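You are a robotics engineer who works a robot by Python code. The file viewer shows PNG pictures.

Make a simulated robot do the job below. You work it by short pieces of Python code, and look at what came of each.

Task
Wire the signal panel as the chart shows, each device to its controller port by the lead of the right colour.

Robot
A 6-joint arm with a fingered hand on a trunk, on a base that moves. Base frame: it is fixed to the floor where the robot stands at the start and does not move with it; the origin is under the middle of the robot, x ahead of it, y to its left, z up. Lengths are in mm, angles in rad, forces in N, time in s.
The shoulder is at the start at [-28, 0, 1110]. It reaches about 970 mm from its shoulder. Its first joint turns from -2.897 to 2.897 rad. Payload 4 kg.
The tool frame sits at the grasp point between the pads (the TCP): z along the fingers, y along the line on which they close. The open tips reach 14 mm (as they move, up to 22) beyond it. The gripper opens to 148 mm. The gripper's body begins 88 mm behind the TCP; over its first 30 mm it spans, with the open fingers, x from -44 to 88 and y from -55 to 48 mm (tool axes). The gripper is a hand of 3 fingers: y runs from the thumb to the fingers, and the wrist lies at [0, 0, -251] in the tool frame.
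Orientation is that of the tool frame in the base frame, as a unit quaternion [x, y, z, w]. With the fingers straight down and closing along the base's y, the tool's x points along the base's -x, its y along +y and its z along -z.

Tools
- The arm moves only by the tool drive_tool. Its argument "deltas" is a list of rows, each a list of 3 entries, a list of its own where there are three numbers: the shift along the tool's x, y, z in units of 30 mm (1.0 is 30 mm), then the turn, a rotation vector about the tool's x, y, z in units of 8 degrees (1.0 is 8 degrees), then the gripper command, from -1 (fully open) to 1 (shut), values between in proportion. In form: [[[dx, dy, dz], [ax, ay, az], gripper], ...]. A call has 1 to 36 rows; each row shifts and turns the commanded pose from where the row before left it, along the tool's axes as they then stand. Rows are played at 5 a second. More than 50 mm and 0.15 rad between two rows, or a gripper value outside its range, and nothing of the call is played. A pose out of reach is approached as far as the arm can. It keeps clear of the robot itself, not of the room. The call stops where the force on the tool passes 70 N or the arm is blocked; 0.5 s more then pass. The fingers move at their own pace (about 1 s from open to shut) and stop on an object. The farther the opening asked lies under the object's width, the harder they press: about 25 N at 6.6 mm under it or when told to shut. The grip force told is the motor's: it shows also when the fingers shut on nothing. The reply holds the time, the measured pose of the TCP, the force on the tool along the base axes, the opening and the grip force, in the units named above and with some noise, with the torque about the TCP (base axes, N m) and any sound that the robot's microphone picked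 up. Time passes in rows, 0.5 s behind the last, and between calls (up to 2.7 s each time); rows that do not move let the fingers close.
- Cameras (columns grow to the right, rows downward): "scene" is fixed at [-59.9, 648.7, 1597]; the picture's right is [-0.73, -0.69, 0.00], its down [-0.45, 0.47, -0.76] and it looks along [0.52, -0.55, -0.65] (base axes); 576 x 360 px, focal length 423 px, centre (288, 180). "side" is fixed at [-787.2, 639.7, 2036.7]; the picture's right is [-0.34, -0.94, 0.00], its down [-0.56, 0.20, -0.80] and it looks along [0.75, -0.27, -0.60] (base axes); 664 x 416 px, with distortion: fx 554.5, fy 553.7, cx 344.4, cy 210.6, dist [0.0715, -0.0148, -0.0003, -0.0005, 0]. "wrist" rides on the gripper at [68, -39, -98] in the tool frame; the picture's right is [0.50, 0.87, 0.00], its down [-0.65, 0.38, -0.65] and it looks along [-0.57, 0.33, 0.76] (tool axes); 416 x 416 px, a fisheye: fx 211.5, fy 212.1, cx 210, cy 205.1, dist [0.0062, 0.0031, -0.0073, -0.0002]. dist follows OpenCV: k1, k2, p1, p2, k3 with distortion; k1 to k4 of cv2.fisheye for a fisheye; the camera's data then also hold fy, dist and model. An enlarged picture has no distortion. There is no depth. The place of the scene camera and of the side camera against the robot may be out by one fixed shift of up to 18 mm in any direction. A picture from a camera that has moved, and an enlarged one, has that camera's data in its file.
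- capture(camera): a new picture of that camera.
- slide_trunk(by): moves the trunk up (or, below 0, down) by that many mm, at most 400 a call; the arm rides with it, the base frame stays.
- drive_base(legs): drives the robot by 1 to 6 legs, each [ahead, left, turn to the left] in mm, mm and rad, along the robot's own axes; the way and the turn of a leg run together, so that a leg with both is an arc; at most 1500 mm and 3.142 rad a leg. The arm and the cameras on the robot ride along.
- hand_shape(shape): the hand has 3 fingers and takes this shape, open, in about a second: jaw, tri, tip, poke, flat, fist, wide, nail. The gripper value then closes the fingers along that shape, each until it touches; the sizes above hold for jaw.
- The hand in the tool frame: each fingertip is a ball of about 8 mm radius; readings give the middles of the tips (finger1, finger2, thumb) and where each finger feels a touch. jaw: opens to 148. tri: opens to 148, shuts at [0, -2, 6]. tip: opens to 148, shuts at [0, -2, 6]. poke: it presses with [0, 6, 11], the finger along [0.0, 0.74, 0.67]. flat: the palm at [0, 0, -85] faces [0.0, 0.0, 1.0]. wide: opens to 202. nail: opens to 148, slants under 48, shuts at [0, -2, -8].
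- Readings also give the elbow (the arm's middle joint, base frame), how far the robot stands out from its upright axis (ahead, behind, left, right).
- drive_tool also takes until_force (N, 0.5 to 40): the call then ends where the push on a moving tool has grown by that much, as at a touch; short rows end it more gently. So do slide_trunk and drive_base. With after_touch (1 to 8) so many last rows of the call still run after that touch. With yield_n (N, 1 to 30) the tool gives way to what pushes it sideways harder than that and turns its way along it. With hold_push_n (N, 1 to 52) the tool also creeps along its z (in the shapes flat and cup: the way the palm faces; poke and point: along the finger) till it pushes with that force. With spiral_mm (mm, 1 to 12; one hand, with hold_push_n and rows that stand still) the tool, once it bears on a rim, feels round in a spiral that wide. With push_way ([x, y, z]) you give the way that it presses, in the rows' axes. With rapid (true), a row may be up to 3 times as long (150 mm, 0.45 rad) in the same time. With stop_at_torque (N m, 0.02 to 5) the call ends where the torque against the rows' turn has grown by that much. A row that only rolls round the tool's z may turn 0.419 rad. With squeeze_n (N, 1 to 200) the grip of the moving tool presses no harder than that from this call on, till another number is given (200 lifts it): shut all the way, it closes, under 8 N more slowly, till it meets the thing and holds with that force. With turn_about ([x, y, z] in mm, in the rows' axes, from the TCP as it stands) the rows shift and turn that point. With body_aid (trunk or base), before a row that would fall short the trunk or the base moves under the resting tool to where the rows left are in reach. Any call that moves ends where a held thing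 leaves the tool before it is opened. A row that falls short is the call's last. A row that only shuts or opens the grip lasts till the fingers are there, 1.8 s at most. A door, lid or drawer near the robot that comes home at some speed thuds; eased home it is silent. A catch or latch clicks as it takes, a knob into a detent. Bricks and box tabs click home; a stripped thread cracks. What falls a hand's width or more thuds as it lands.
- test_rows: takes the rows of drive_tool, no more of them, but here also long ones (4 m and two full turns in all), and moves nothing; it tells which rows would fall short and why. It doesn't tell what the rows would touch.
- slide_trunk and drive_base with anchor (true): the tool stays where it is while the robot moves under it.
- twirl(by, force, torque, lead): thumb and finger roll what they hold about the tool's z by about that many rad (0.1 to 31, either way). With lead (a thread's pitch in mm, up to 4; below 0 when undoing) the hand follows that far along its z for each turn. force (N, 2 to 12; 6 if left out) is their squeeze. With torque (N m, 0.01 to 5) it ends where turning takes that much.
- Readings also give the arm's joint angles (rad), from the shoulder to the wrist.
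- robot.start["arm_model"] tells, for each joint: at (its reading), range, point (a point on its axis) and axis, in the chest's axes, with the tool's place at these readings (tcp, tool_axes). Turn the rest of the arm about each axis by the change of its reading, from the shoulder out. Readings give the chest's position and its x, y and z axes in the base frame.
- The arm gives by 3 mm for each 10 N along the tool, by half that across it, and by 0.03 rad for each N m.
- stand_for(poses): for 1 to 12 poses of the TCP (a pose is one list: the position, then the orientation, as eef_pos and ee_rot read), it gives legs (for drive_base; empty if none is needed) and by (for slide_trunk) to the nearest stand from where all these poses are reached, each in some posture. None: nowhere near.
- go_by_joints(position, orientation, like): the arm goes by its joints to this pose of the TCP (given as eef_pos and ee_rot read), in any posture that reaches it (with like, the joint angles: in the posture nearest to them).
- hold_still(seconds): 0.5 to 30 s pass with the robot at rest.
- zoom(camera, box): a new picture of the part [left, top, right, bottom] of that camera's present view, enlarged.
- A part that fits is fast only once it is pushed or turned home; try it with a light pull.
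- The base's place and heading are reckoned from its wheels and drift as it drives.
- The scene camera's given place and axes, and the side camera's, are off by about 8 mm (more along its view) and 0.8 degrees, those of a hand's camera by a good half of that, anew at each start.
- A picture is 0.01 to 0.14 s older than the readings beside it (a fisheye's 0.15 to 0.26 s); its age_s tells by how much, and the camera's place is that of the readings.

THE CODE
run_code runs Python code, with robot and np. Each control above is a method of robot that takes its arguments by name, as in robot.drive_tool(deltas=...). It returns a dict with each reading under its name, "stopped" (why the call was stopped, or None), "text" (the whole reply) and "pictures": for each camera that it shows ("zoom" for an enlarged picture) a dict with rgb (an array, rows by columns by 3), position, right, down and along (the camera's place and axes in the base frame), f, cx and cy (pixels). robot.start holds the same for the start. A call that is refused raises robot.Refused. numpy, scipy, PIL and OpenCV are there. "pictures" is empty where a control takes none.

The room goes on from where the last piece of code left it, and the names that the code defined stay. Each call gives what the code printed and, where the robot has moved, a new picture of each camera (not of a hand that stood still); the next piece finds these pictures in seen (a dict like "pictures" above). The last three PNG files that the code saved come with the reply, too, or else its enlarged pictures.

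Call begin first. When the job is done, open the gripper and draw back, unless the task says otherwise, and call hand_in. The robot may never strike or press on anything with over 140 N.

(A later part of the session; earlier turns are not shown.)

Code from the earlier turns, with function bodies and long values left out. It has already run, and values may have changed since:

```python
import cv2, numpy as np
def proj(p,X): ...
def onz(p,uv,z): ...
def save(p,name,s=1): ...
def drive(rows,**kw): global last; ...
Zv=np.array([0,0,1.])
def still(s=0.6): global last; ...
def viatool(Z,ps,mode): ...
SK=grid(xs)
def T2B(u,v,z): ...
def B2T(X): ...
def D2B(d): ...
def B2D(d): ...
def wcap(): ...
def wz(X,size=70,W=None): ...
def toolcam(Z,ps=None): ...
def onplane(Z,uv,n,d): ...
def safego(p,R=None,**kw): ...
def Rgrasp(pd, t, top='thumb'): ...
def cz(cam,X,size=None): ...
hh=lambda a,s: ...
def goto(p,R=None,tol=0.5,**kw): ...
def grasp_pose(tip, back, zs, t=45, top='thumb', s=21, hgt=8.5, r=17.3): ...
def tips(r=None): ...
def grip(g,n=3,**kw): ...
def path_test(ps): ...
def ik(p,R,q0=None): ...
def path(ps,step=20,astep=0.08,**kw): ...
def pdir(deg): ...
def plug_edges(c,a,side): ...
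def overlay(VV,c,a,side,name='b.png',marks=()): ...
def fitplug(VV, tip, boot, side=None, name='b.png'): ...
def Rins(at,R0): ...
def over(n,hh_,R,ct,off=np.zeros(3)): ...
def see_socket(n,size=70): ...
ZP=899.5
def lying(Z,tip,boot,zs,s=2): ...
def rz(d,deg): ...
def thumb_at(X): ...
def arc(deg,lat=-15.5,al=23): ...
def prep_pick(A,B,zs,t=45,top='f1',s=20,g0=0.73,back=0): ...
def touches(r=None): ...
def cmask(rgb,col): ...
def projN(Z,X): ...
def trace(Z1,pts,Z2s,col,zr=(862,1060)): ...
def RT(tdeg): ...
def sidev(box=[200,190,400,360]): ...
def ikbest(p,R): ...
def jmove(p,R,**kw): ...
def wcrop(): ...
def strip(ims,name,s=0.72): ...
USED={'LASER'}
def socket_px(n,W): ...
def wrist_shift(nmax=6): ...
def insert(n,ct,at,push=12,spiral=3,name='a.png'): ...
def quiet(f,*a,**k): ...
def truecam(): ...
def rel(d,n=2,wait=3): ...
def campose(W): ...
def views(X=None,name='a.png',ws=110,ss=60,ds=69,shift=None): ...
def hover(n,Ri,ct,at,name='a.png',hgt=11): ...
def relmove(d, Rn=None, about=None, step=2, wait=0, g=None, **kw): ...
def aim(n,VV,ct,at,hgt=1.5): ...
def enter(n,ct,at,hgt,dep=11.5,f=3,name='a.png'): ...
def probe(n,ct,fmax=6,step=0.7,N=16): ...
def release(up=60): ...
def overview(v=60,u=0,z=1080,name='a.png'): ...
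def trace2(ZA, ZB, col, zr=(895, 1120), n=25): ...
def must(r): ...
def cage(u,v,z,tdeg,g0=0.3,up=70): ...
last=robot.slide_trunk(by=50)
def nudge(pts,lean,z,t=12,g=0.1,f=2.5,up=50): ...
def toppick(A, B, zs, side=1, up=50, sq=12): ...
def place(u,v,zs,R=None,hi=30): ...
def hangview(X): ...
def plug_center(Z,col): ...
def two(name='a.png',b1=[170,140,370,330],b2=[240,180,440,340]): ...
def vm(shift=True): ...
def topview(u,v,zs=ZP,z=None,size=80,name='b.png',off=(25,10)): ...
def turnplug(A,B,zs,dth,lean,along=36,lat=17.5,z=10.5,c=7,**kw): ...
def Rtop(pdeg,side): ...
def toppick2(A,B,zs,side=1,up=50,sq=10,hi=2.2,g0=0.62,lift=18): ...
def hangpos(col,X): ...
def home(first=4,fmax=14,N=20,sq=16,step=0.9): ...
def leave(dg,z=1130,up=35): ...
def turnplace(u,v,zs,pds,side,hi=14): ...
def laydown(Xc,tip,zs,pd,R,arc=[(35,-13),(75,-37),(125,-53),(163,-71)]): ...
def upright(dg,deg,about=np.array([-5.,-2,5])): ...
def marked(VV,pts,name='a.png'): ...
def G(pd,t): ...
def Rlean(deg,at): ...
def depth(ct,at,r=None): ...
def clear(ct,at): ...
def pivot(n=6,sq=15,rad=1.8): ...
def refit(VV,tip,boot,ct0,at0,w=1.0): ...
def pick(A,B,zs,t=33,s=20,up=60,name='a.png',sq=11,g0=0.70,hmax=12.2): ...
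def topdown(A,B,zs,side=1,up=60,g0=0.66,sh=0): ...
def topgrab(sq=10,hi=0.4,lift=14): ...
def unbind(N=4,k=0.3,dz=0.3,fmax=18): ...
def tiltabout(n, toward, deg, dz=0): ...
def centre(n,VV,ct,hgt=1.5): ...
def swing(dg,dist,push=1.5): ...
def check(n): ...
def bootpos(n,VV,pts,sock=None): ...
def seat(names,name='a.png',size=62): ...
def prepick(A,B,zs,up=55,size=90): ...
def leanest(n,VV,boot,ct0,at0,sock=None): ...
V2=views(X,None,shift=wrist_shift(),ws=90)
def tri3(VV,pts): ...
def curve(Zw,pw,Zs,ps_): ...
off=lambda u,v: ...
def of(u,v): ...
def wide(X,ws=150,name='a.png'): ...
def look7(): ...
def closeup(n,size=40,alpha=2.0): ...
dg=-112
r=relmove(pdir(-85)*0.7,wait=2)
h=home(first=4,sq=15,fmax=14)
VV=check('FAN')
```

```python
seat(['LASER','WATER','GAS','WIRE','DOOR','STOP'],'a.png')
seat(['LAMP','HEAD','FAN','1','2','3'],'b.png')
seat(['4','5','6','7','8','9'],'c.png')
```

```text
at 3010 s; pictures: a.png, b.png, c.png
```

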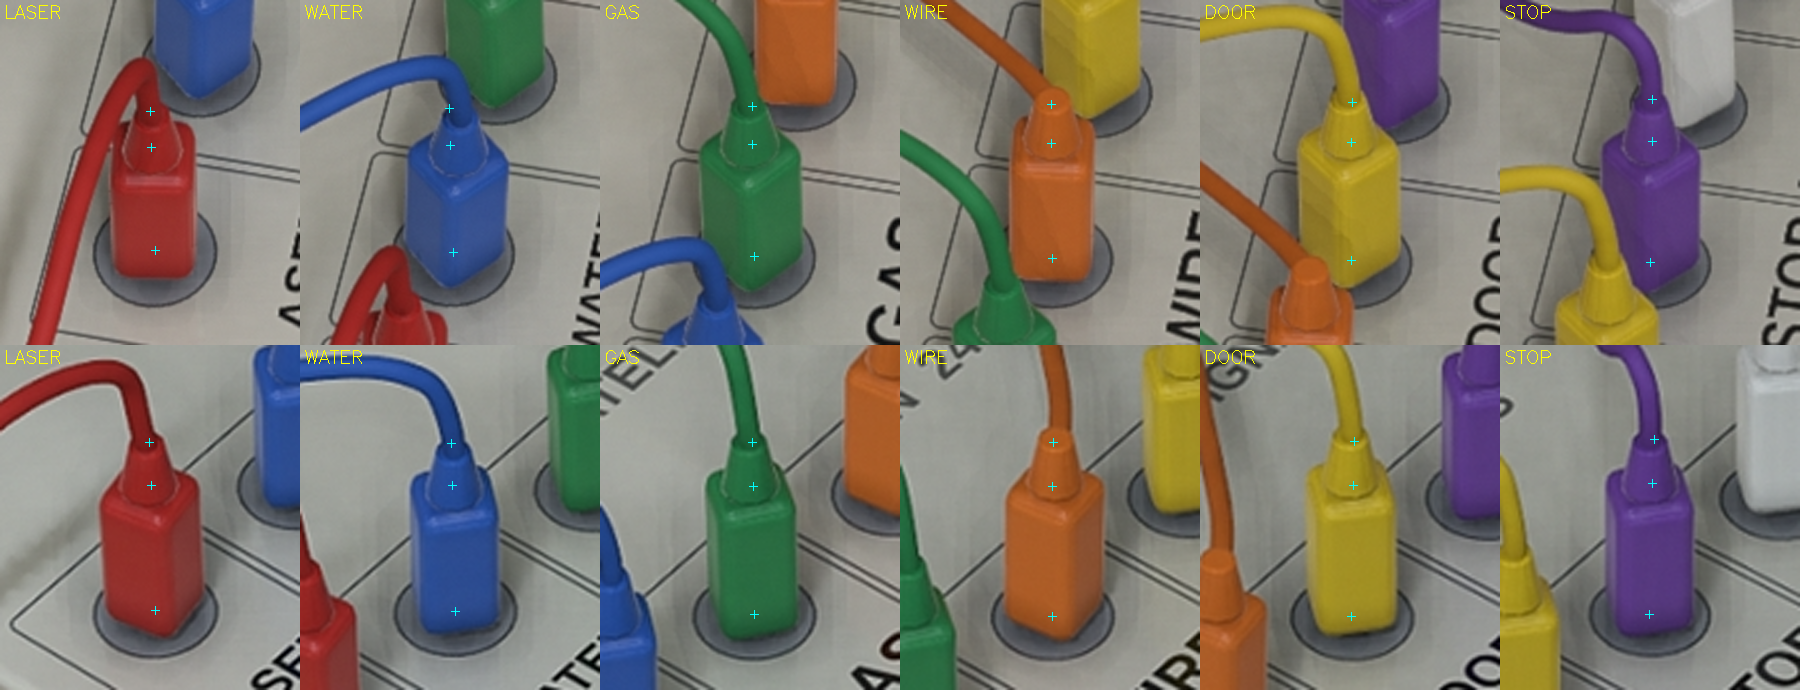

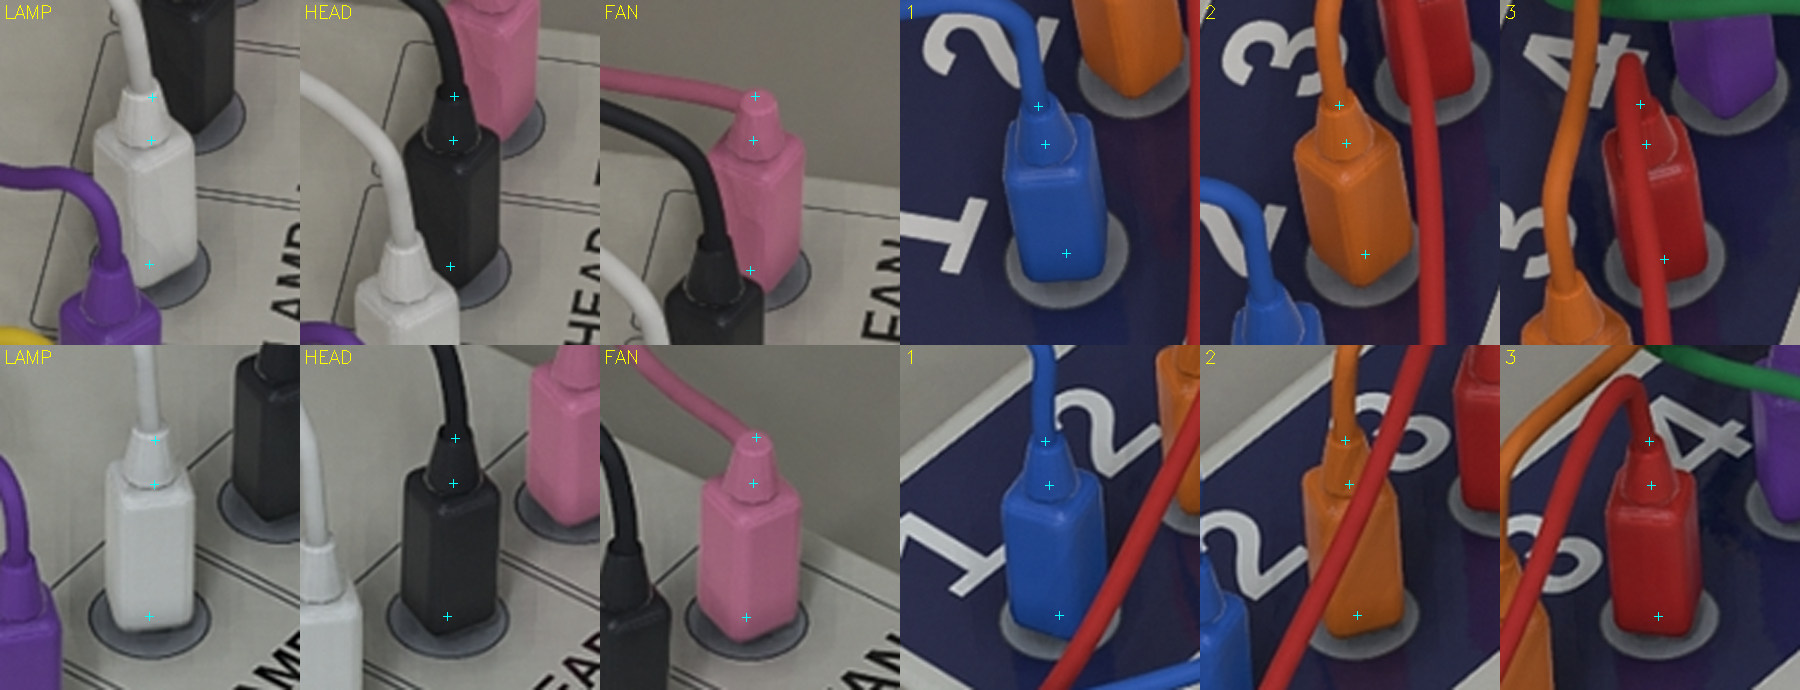

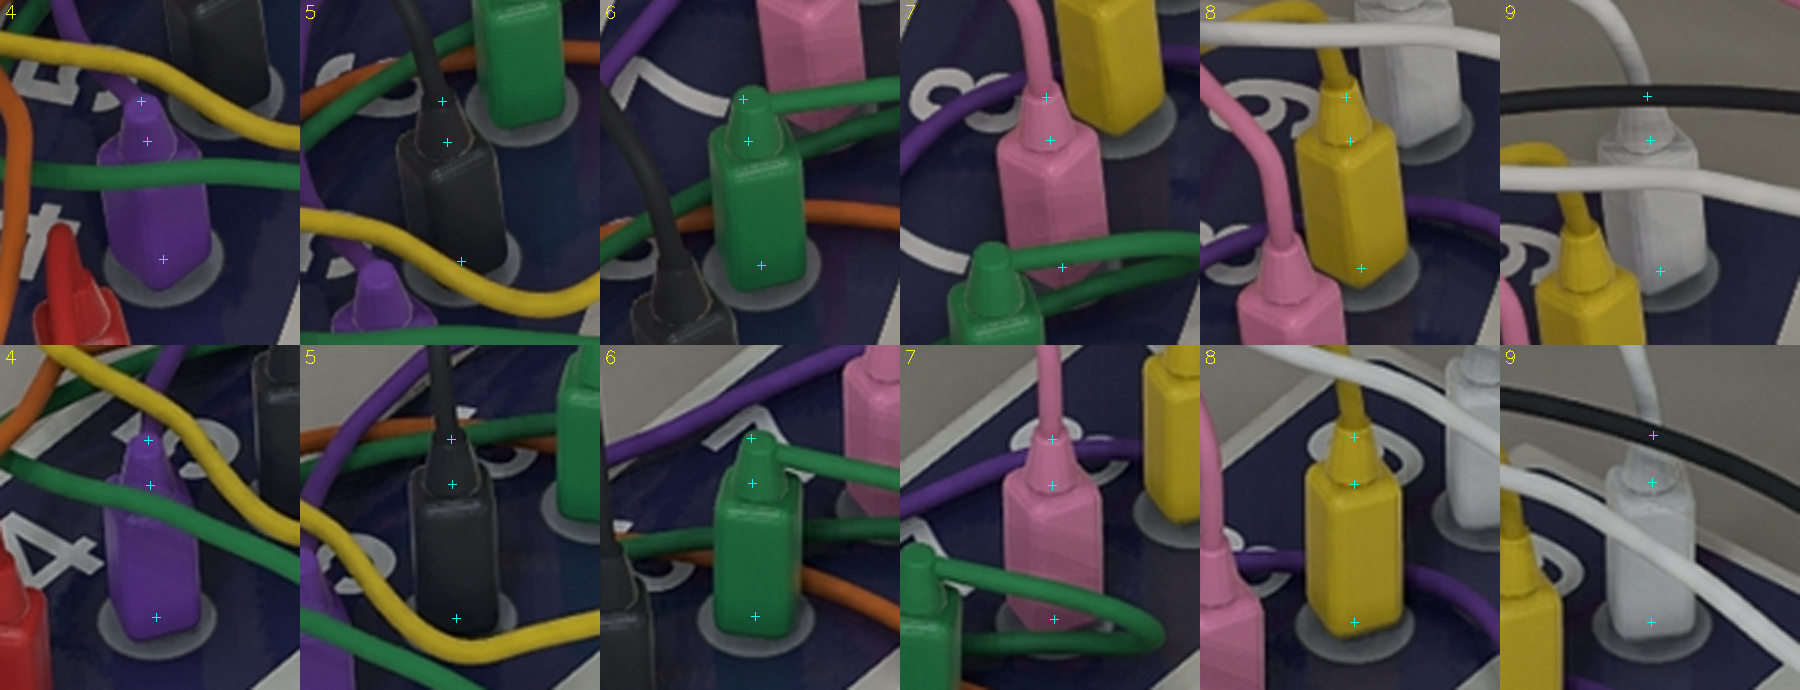

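```python
V3=views(SK['7']+Zv*22,None,shift=np.zeros(3),ws=90)
rows=[]
for i in (1,2):
    a=V2[i]['rgb'].astype(float); b=V3[i]['rgb'].astype(float)
    rows.append(np.hstack([a,b,np.clip(128+1.5*(b-a),0,255)]).astype(np.uint8))
save(np.vstack(rows),'a.png')
```

```text
at 3010 s; pictures: a.png
```

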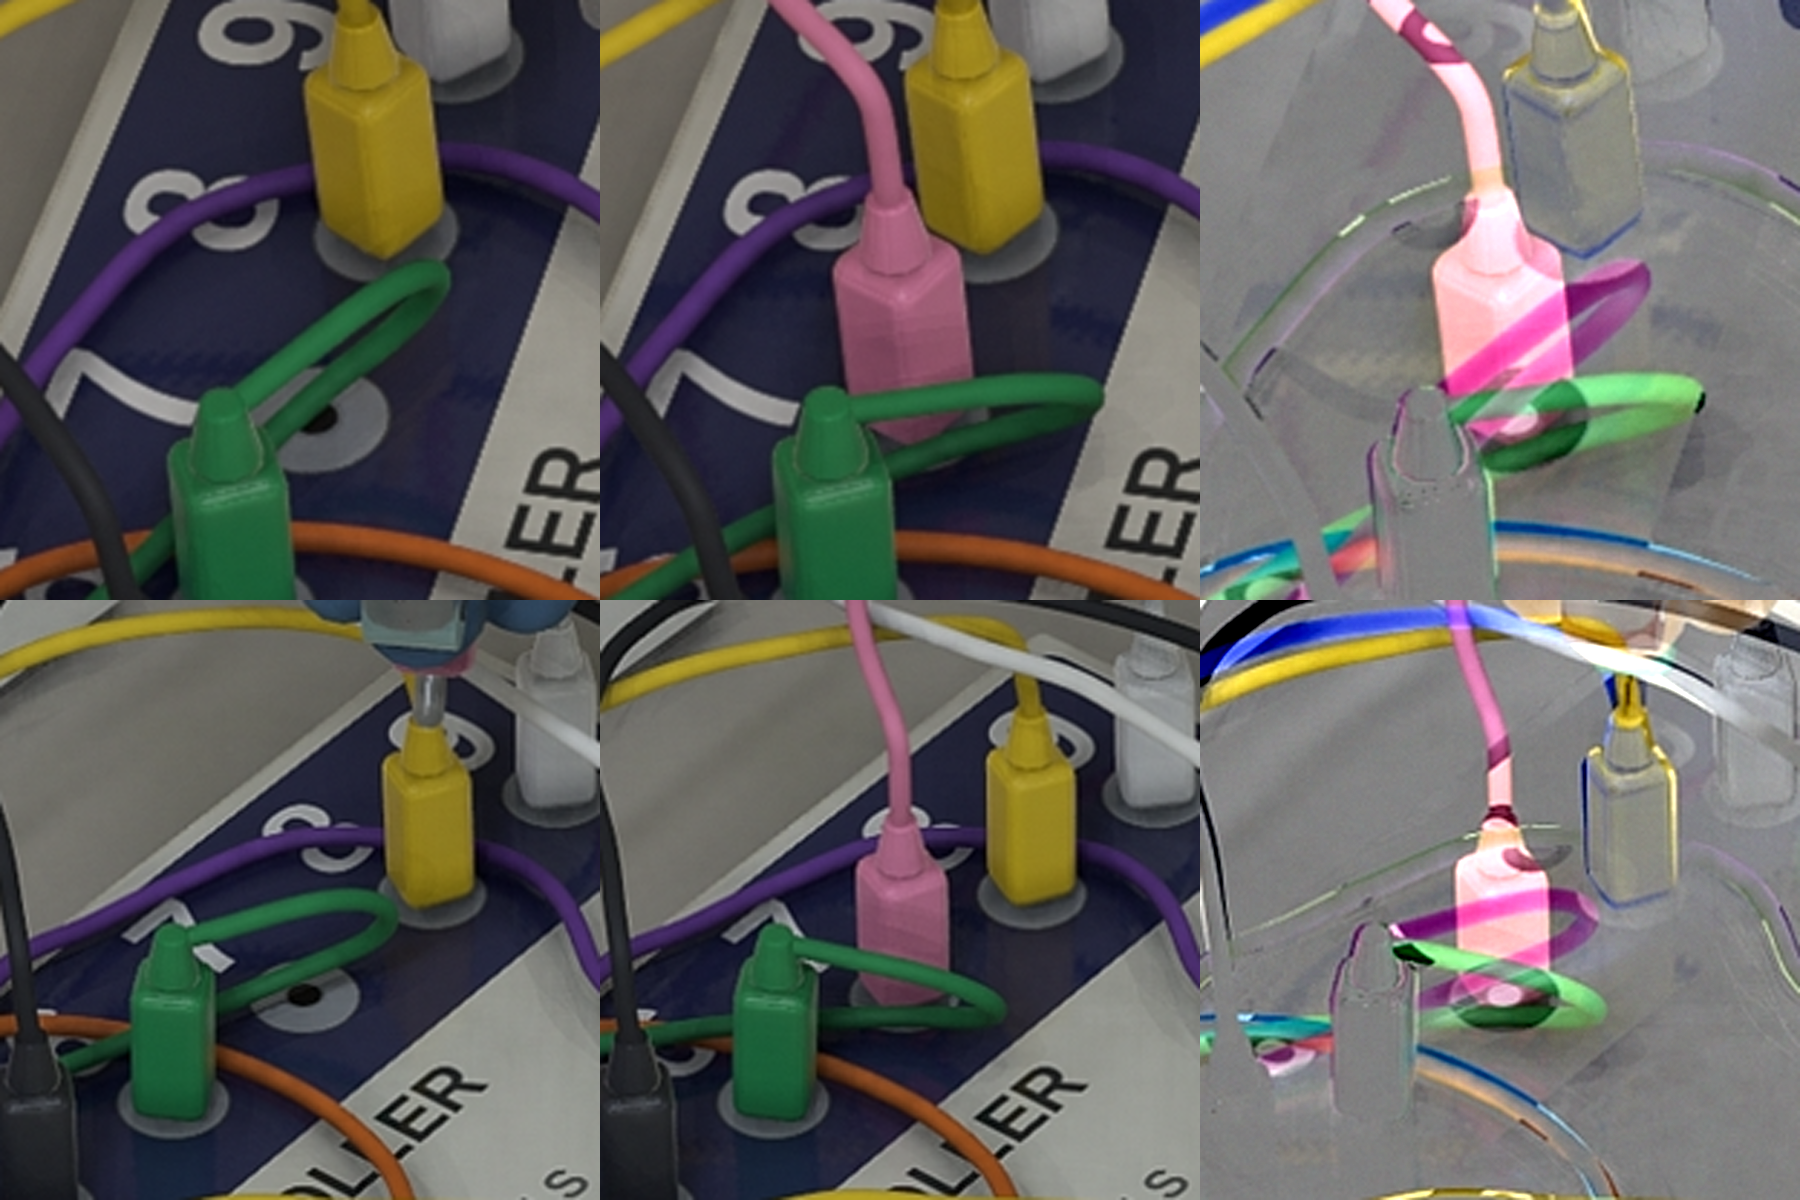

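```python
must(jmove(SK['8']+of(-10,0)+Zv*200,G(120,0),astep=0.1)); drive([[[0,0,0],[0,0,0],-0.6]]*4)
X=SK['8']+Zv*60
W=wcap(); Zw=wz(X,130,W); Zs=cz('scene',X,100); Zd=cz('side',X,100)
def sq600(Z,X):
    Z=dict(Z); H,Wd=Z['rgb'].shape[:2]; u,v=proj(Z,X); l=int(np.clip(u-H/2,0,Wd-H)); Z['rgb']=Z['rgb'][:,l:l+H]; Z['cx']-=l
    k=600/H; Z['rgb']=cv2.resize(Z['rgb'],(600,600),interpolation=cv2.INTER_CUBIC); Z['f']*=k; Z['cx']=(Z['cx']+.5)*k-.5; Z['cy']=(Z['cy']+.5)*k-.5; return Z
V4=[sq600(Z,X) for Z in (Zw,Zs,Zd)]
marked(V4,[SK['8']+Zv*z for z in (0,40,60,80,100)])
print(B2T(W['position']))
```

```text
[  87.06  -45.04 1189.38]
at 3016 s; pictures: scene, wrist, side, a.png
```

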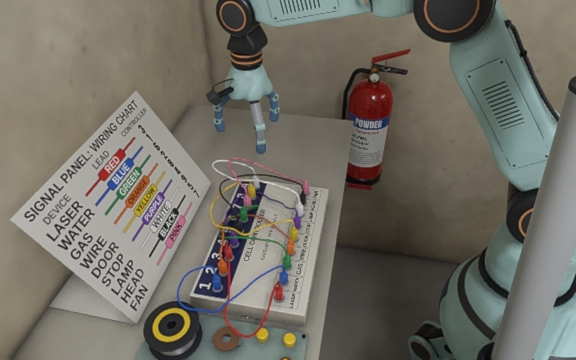

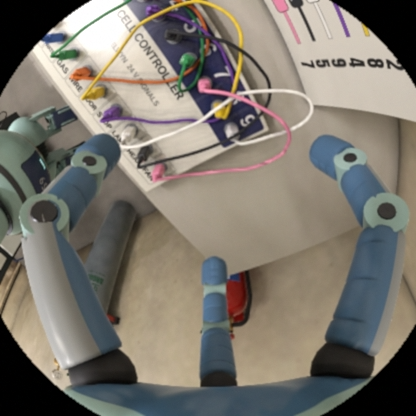

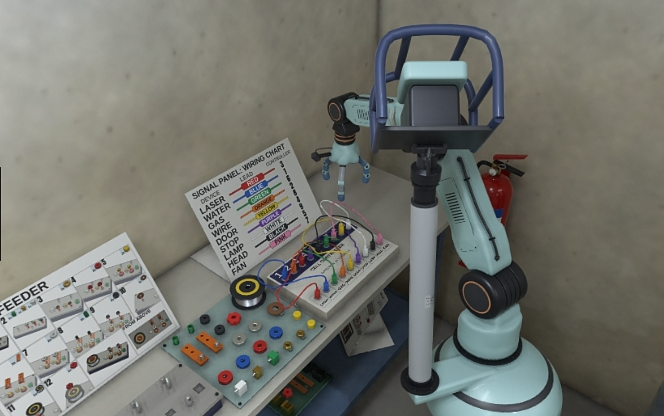

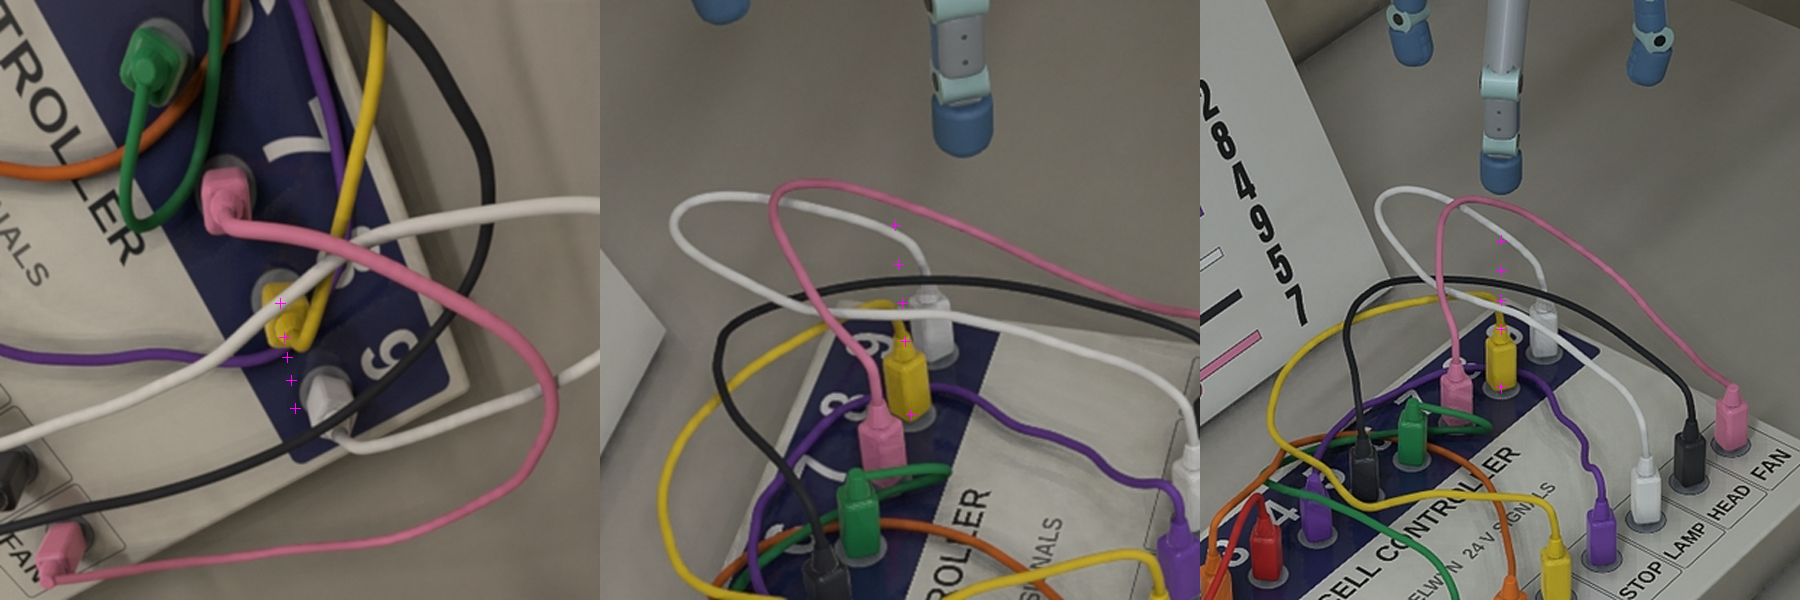

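```python
def curve2(Zw,pw,Zs,ps_,n,hr=(0,200)):
    ps_=np.array(ps_,float); S=np.vstack([np.linspace(ps_[i],ps_[i+1],40) for i in range(len(ps_)-1)]); out=[]
    for q in pw:
        best=None
        for h in np.arange(hr[0],hr[1],1.0):
            X=onz(Zw,np.array(q,float),ZP+h); d=np.linalg.norm(S-proj(Zs,X),axis=1).min()
            if best is None or d<best[0]: best=(d,X)
        out.append(best[1]); print(q,B2D(best[1]-SK[n]).round(0),round(best[0],1))
    return np.array(out)
print('white'); CW=curve2(V4[0],[(100,405),(170,375),(230,338),(280,300),(330,262),(400,228),(480,210)],V4[1],[(590,400),(560,372),(500,345),(430,325),(350,314),(260,314),(190,303),(130,276),(85,245),(75,220)],'8',(30,160))
print('black'); CB=curve2(V4[0],[(100,505),(200,478),(290,442),(360,397),(420,345),(470,280),(488,200),(470,130)],V4[1],[(600,330),(500,300),(400,284),(330,280),(250,288),(180,305),(130,330),(118,360),(130,410),(170,460)],'8',(30,160))
print('pink'); CP=curve2(V4[0],[(260,230),(320,243),(400,275),(470,315),(530,360),(552,410),(520,478),(400,525)],V4[1],[(275,390),(255,350),(215,300),(185,250),(173,205),(190,186),(230,184),(300,200),(400,240),(500,285),(600,313)],'8',(40,170))
print('yellow'); CY=curve2(V4[0],[(303,340),(320,295),(340,230),(362,140)],V4[1],[(300,335),(297,315),(282,303),(255,305),(200,337),(140,390),(90,440),(65,490)],'8',(30,120))
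```

```text
white
(100, 405) [-52.  20.  75.] 0.2
(170, 375) [-30.  16.  72.] 0.8
(230, 338) [-11.  15.  69.] 1.2
(280, 300) [ 6. 17. 68.] 0.5
(330, 262) [22. 19. 69.] 0.8
(400, 228) [41. 17. 68.] 0.6
(480, 210) [60. 11. 70.] 0.4
black
(100, 505) [-75.  -9.  67.] 0.6
(200, 478) [-44. -21.  57.] 0.5
(290, 442) [-13. -28.  50.] 0.9
(360, 397) [ 13. -28.  44.] 0.8
(420, 345) [ 37. -24.  39.] 0.9
(470, 280) [ 57. -14.  37.] 0.2
(488, 200) [68.  4. 40.] 0.5
(470, 130) [68. 23. 44.] 0.1
pink
(260, 230) [ 15.  48. 154.] 0.1
(320, 243) [22. 24. 69.] 0.7
(400, 275) [37.  8. 72.] 0.3
(470, 315) [ 46.   1. 106.] 0.3
(530, 360) [ 60. -28.  78.] 0.2
(552, 410) [ 64. -53.  65.] 0.4
(520, 478) [ 50. -79.  50.] 0.7
(400, 525) [  6. -82.  40.] 2.9
yellow
(303, 340) [ 6.  2. 59.] 0.1
(320, 295) [16. 12. 66.] 0.5
(340, 230) [28. 23. 63.] 0.6
(362, 140) [41. 37. 56.] 0.7
at 3016 s; pictures: none, as the robot has not moved
```

```python
relmove(Zv*50,step=12); drive([[[0,0,0],[0,0,0],0.76]]*6)
TOP='f1'; Rv=G(114,0)
must(jmove(SK['8']+of(-15,0)+Zv*230,Rv,astep=0.12))
r=path([(SK['8']+of(-6,-2)+Zv*130,Rv),(SK['8']+of(-2,-2)+Zv*90,Rv),(SK['8']+of(0,-1)+Zv*62,Rv)],step=5,until_force=2.0)
r=still(0.6); print(B2D(np.array(r['mean force'])),r.get('heard'),r.get('touch')); print(tips()-B2T(SK['8']))
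VV=views(SK['8']+Zv*35,None,shift=np.zeros(3),ws=130); marked(VV,[SK['8']+Zv*z for z in (0,30,40,45)])
```

```text
[-0.11 -0.34  0.34] None None
[[ -7.37  15.28  56.32]
 [ 16.37  -1.89  56.44]
 [-11.64 -13.89  55.79]]
at 3033 s; pictures: scene, wrist, side, a.png
```

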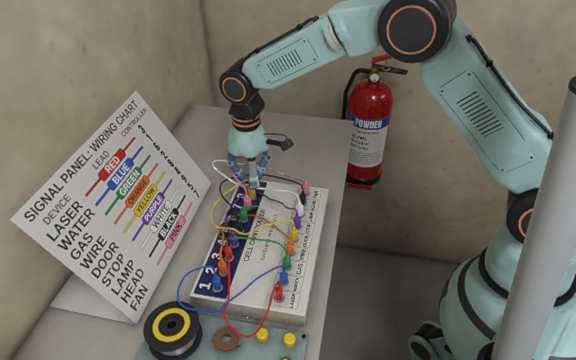

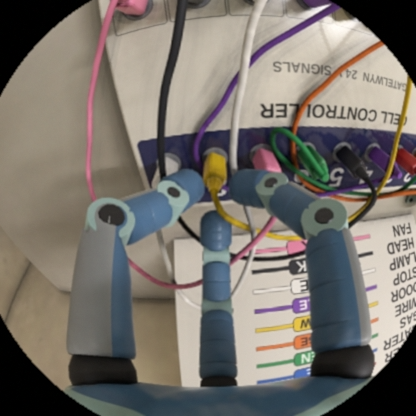

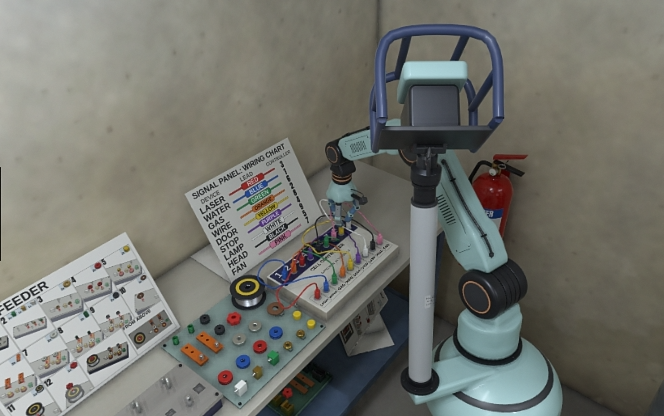

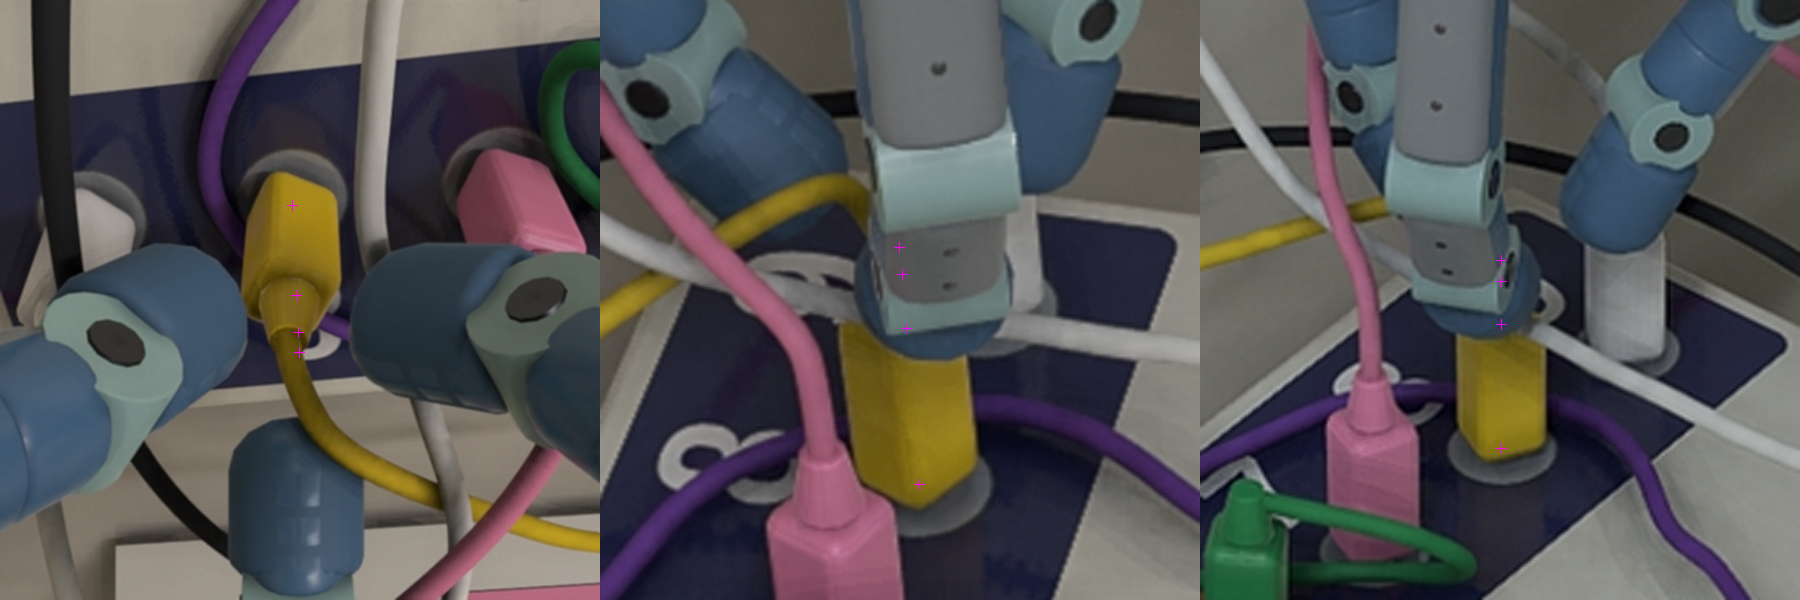

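```python
r=path([(SK['8']+of(0,-1)+Zv*95,Rv)],step=5,until_force=2.0)
drive([[[0,0,0],[0,0,0],0.56]]*5); still(1.0)
r=path([(SK['8']+of(-1,4)+Zv*95,Rv),(SK['8']+of(-1,4)+Zv*62,Rv)],step=4,until_force=2.0)
r=still(0.6); print(B2D(np.array(r['mean force'])),r.get('heard'),r.get('touch')); print(tips()-B2T(SK['8']))
VV=views(SK['8']+Zv*35,None,shift=np.zeros(3),ws=130); marked(VV,[SK['8']+Zv*z for z in (0,30,40,45)])
```

```text
[-0.19 -0.01  0.3 ] None None
[[-11.59  25.15  55.52]
 [ 23.13   0.3   56.27]
 [-15.5  -15.58  56.66]]
at 3041 s; pictures: scene, wrist, side, a.png
```

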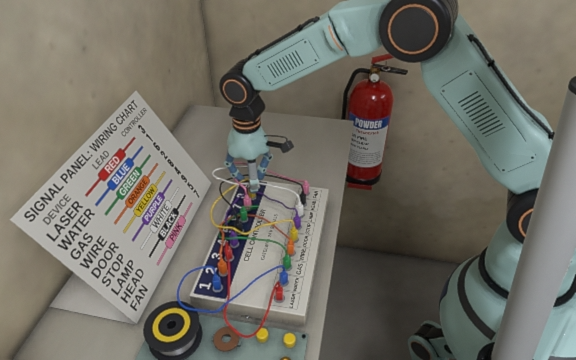

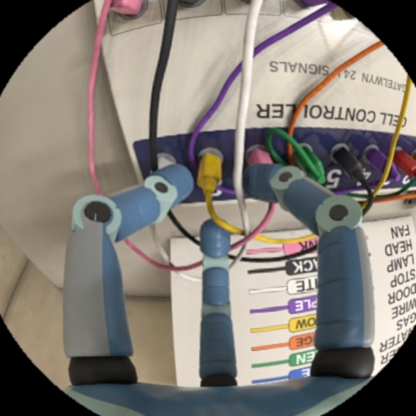

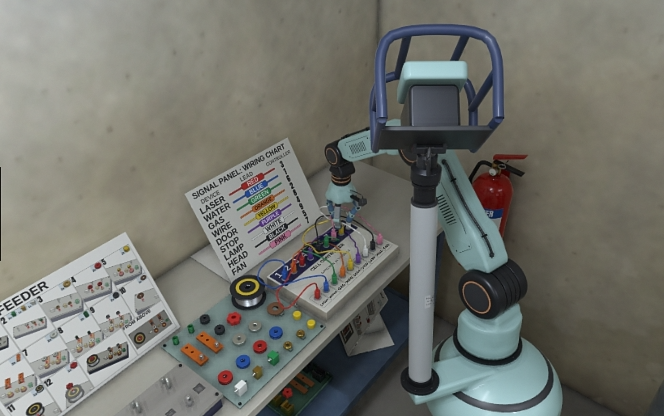

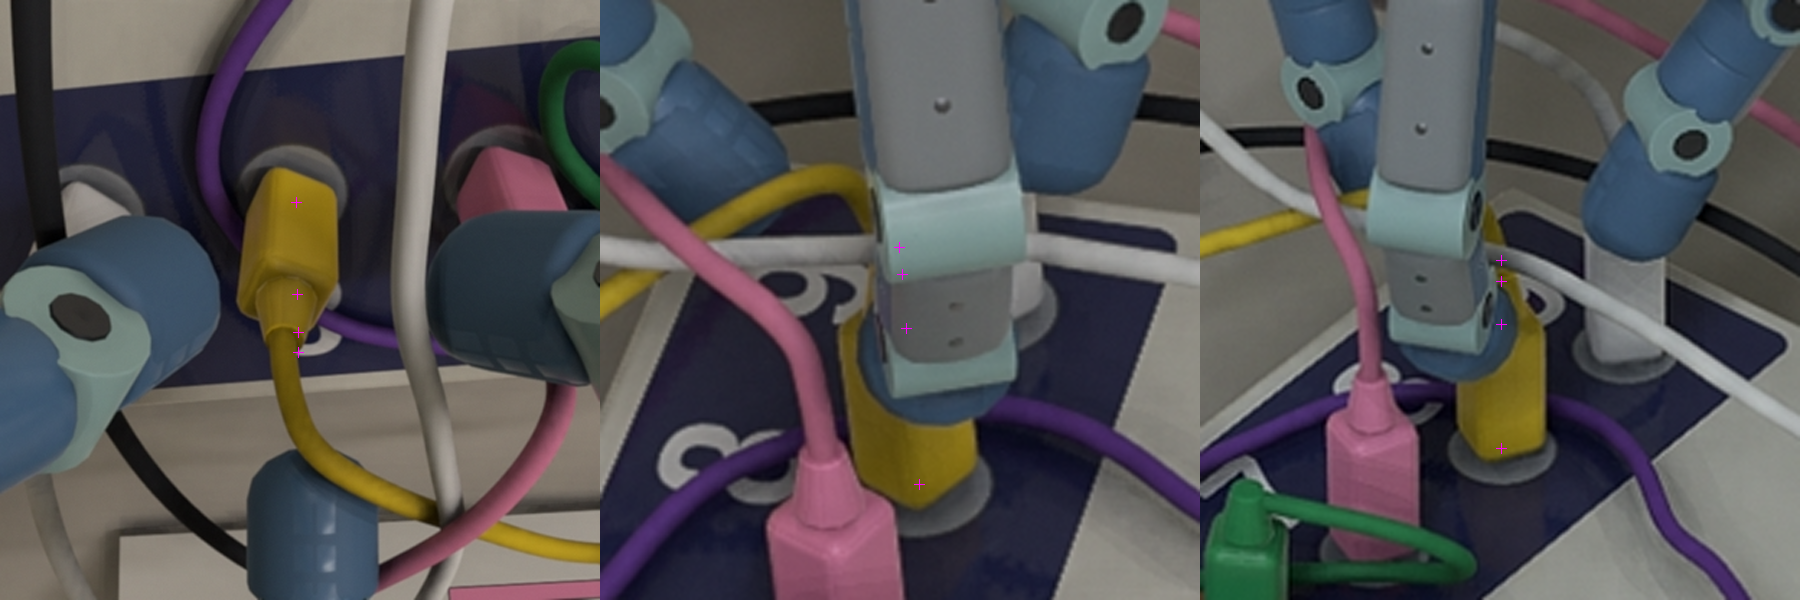

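```python
r=path([(SK['8']+of(-1,3)+Zv*53,Rv)],step=3,until_force=2.0)
drive([[[0,0,0],[0,0,0],0.78]]*5)
r=path([(SK['8']+of(0,-0.5)+Zv*48.5,Rv)],step=2,until_force=2.0); still(0.5)
print(tips()-B2T(SK['8']),last.get('touch'))
a=wcrop()
r=drive([[[0,0,0],[0,0,0],1.0]]*7,squeeze_n=5); print(B2D(np.array(r['mean force'])),r.get('heard'),r['grasp_force'],r['fingertips'],r.get('touch'))
print(tips()-B2T(SK['8']))
VV=views(SK['8']+Zv*30,None,shift=np.zeros(3),ws=130); marked(VV,[SK['8']+Zv*z for z in (0,30,40,45)])
```

```text
[[ -7.16  15.03  43.37]
 [ 14.97  -1.3   42.97]
 [ -9.93 -13.12  43.72]] None
[0.25 0.13 1.32] None 5.3 [[7.1, 2.6, 6.4], [-8.3, 4.9, 7.1], [-0.2, -8.8, 7.3]] [[2.5, 2.3, 8.4], [-4.0, 0.9, 7.6], [-0.7, -3.7, 7.7]]
[[-5.53  6.89 43.5 ]
 [ 8.28 -0.3  42.79]
 [-6.32 -6.62 42.67]]
at 3047 s; pictures: scene, wrist, side, a.png
```

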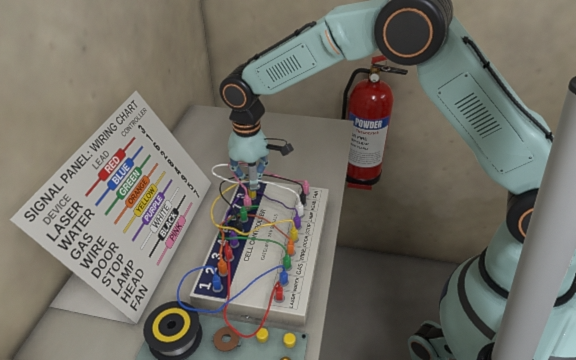

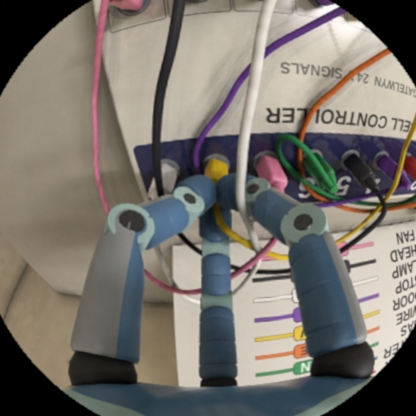

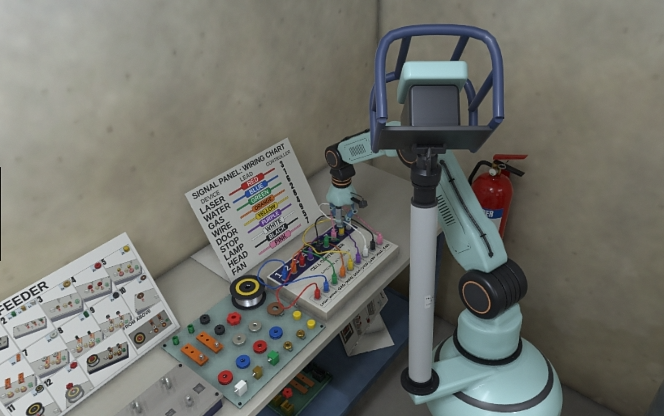

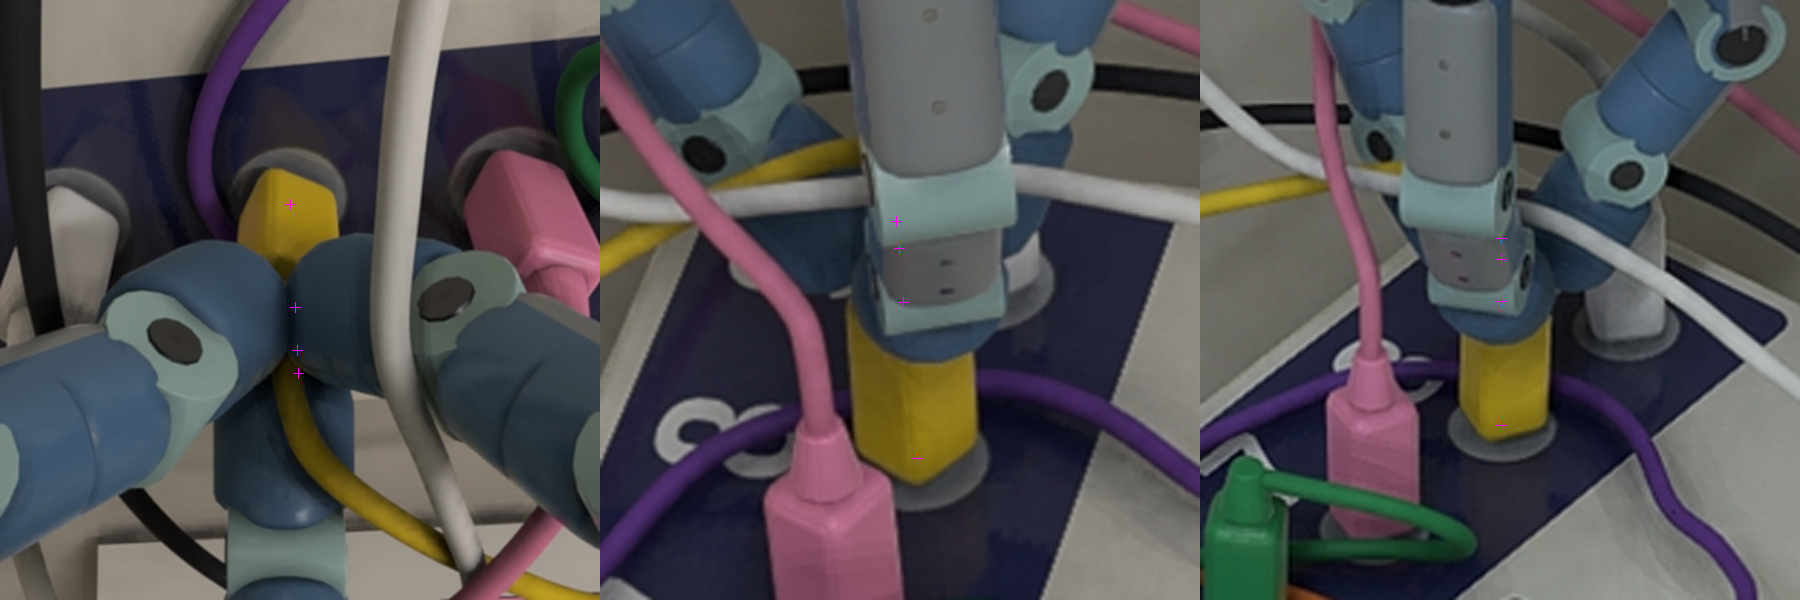

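```python
r=relmove(of(0.9,0.5),wait=2); print(B2D(np.array(r['mean force'])))
h=home(first=2.5,sq=12,fmax=12.5,N=9); print(h)
VV=views(SK['8']+Zv*30,None,shift=np.zeros(3),ws=130); marked(VV,[SK['8']+Zv*z for z in (0,30,40,45)])
```

```text
[-0.12 -0.07  2.61]
first -0.5 [0.08 0.51 7.01] None 12.1 [[2.0, 0.7, 7.9], [-3.9, 1.7, 8.4], [0.5, -2.6, 8.1]]
0 -0.4 [-0.33  0.03  6.74] None 12.2 [[1.4, 1.0, 7.9], [-3.6, 1.6, 8.6], [-0.2, -3.1, 6.6]]
1 -1.5 [-0.33  0.19  8.56] None 12.1 [[1.9, 0.6, 7.8], [-3.9, 2.2, 8.6], [0.2, -3.0, 7.5]]
2 -2.1 [ 0.1  -0.04  9.28] None 12.1 [[2.0, 1.7, 8.0], [-3.6, 1.6, 7.5], [-0.4, -3.1, 7.3]]
3 -2.2 [ 0.06  0.27 10.4 ] None 12.3 [[2.1, 0.4, 7.9], [-3.6, 2.0, 8.3], [0.2, -3.0, 6.7]]
4 -2.2 [-0.3   0.33 10.57] None 11.7 [[2.3, 1.0, 7.6], [-4.0, 1.8, 8.6], [0.3, -3.3, 6.8]]
5 -2.4 [-0.8   0.39 12.53] None 12.1 [[2.1, 1.3, 7.7], [-3.9, 2.3, 7.9], [-0.1, -2.6, 6.7]]
None
at 3053 s; pictures: scene, wrist, side, a.png
```

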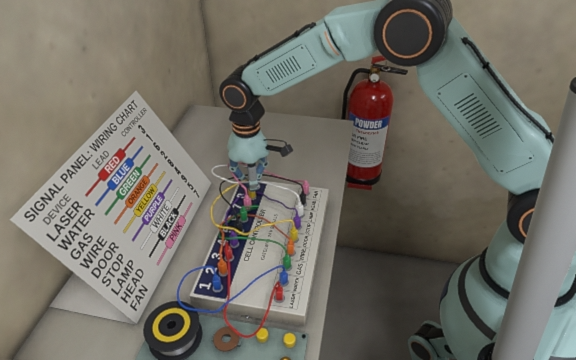

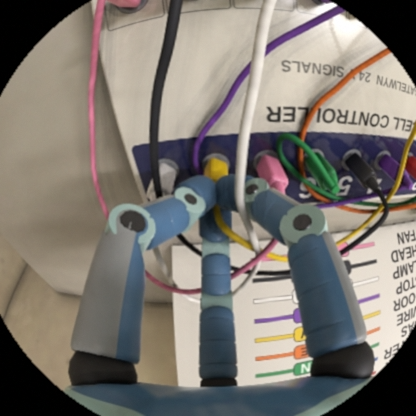

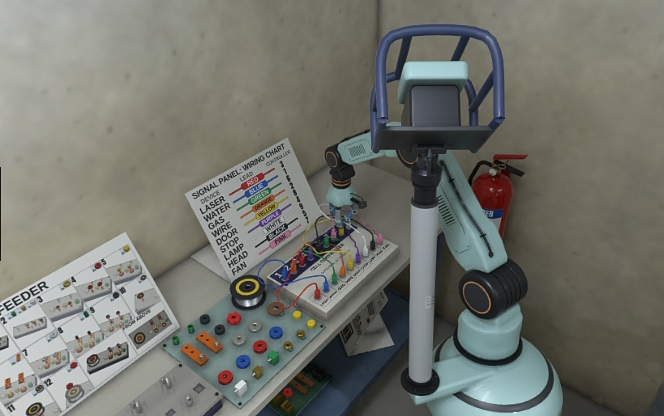

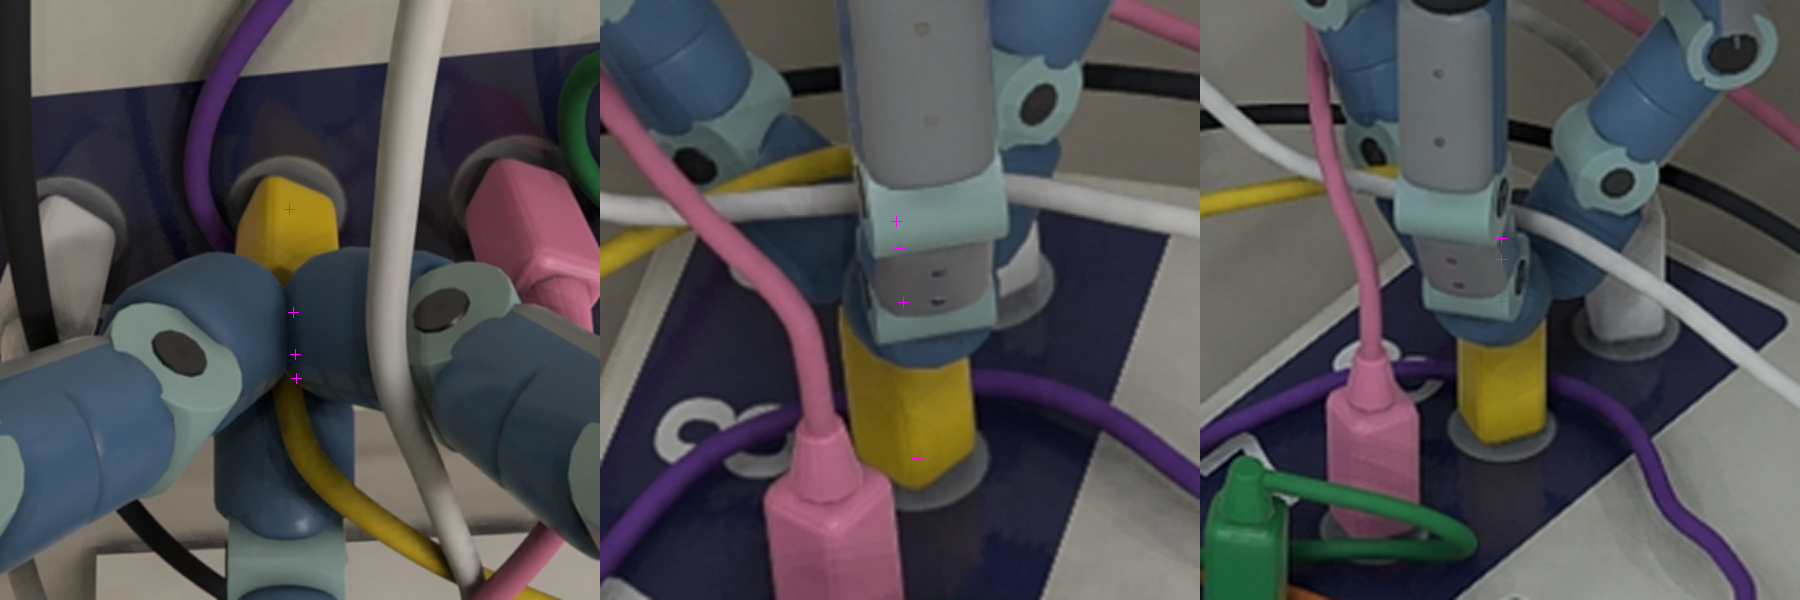

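```python
h=home(first=0.9,sq=15,fmax=17,N=5); print(h)
V5=views(SK['8']+Zv*30,None,shift=np.zeros(3),ws=130)
save(np.hstack([VV[1]['rgb'][330:560,780:1060-0] if False else VV[1]['rgb'][330:560,190:450],V5[1]['rgb'][330:560,190:450],VV[2]['rgb'][300:530,170:430],V5[2]['rgb'][300:530,170:430]]),'b.png',1.8)
```

```text
first -1.0 [-0.89  0.93 15.2 ] None 15.0 [[2.3, 1.7, 7.8], [-4.0, 1.9, 8.1], [0.5, -2.9, 7.0]]
0 -1.2 [-0.84  0.91 17.38] None 15.0 [[1.7, 1.1, 7.0], [-4.4, 2.3, 7.6], [0.2, -2.9, 7.2]]
None
at 3055 s; pictures: scene, wrist, side, a.png, b.png
```

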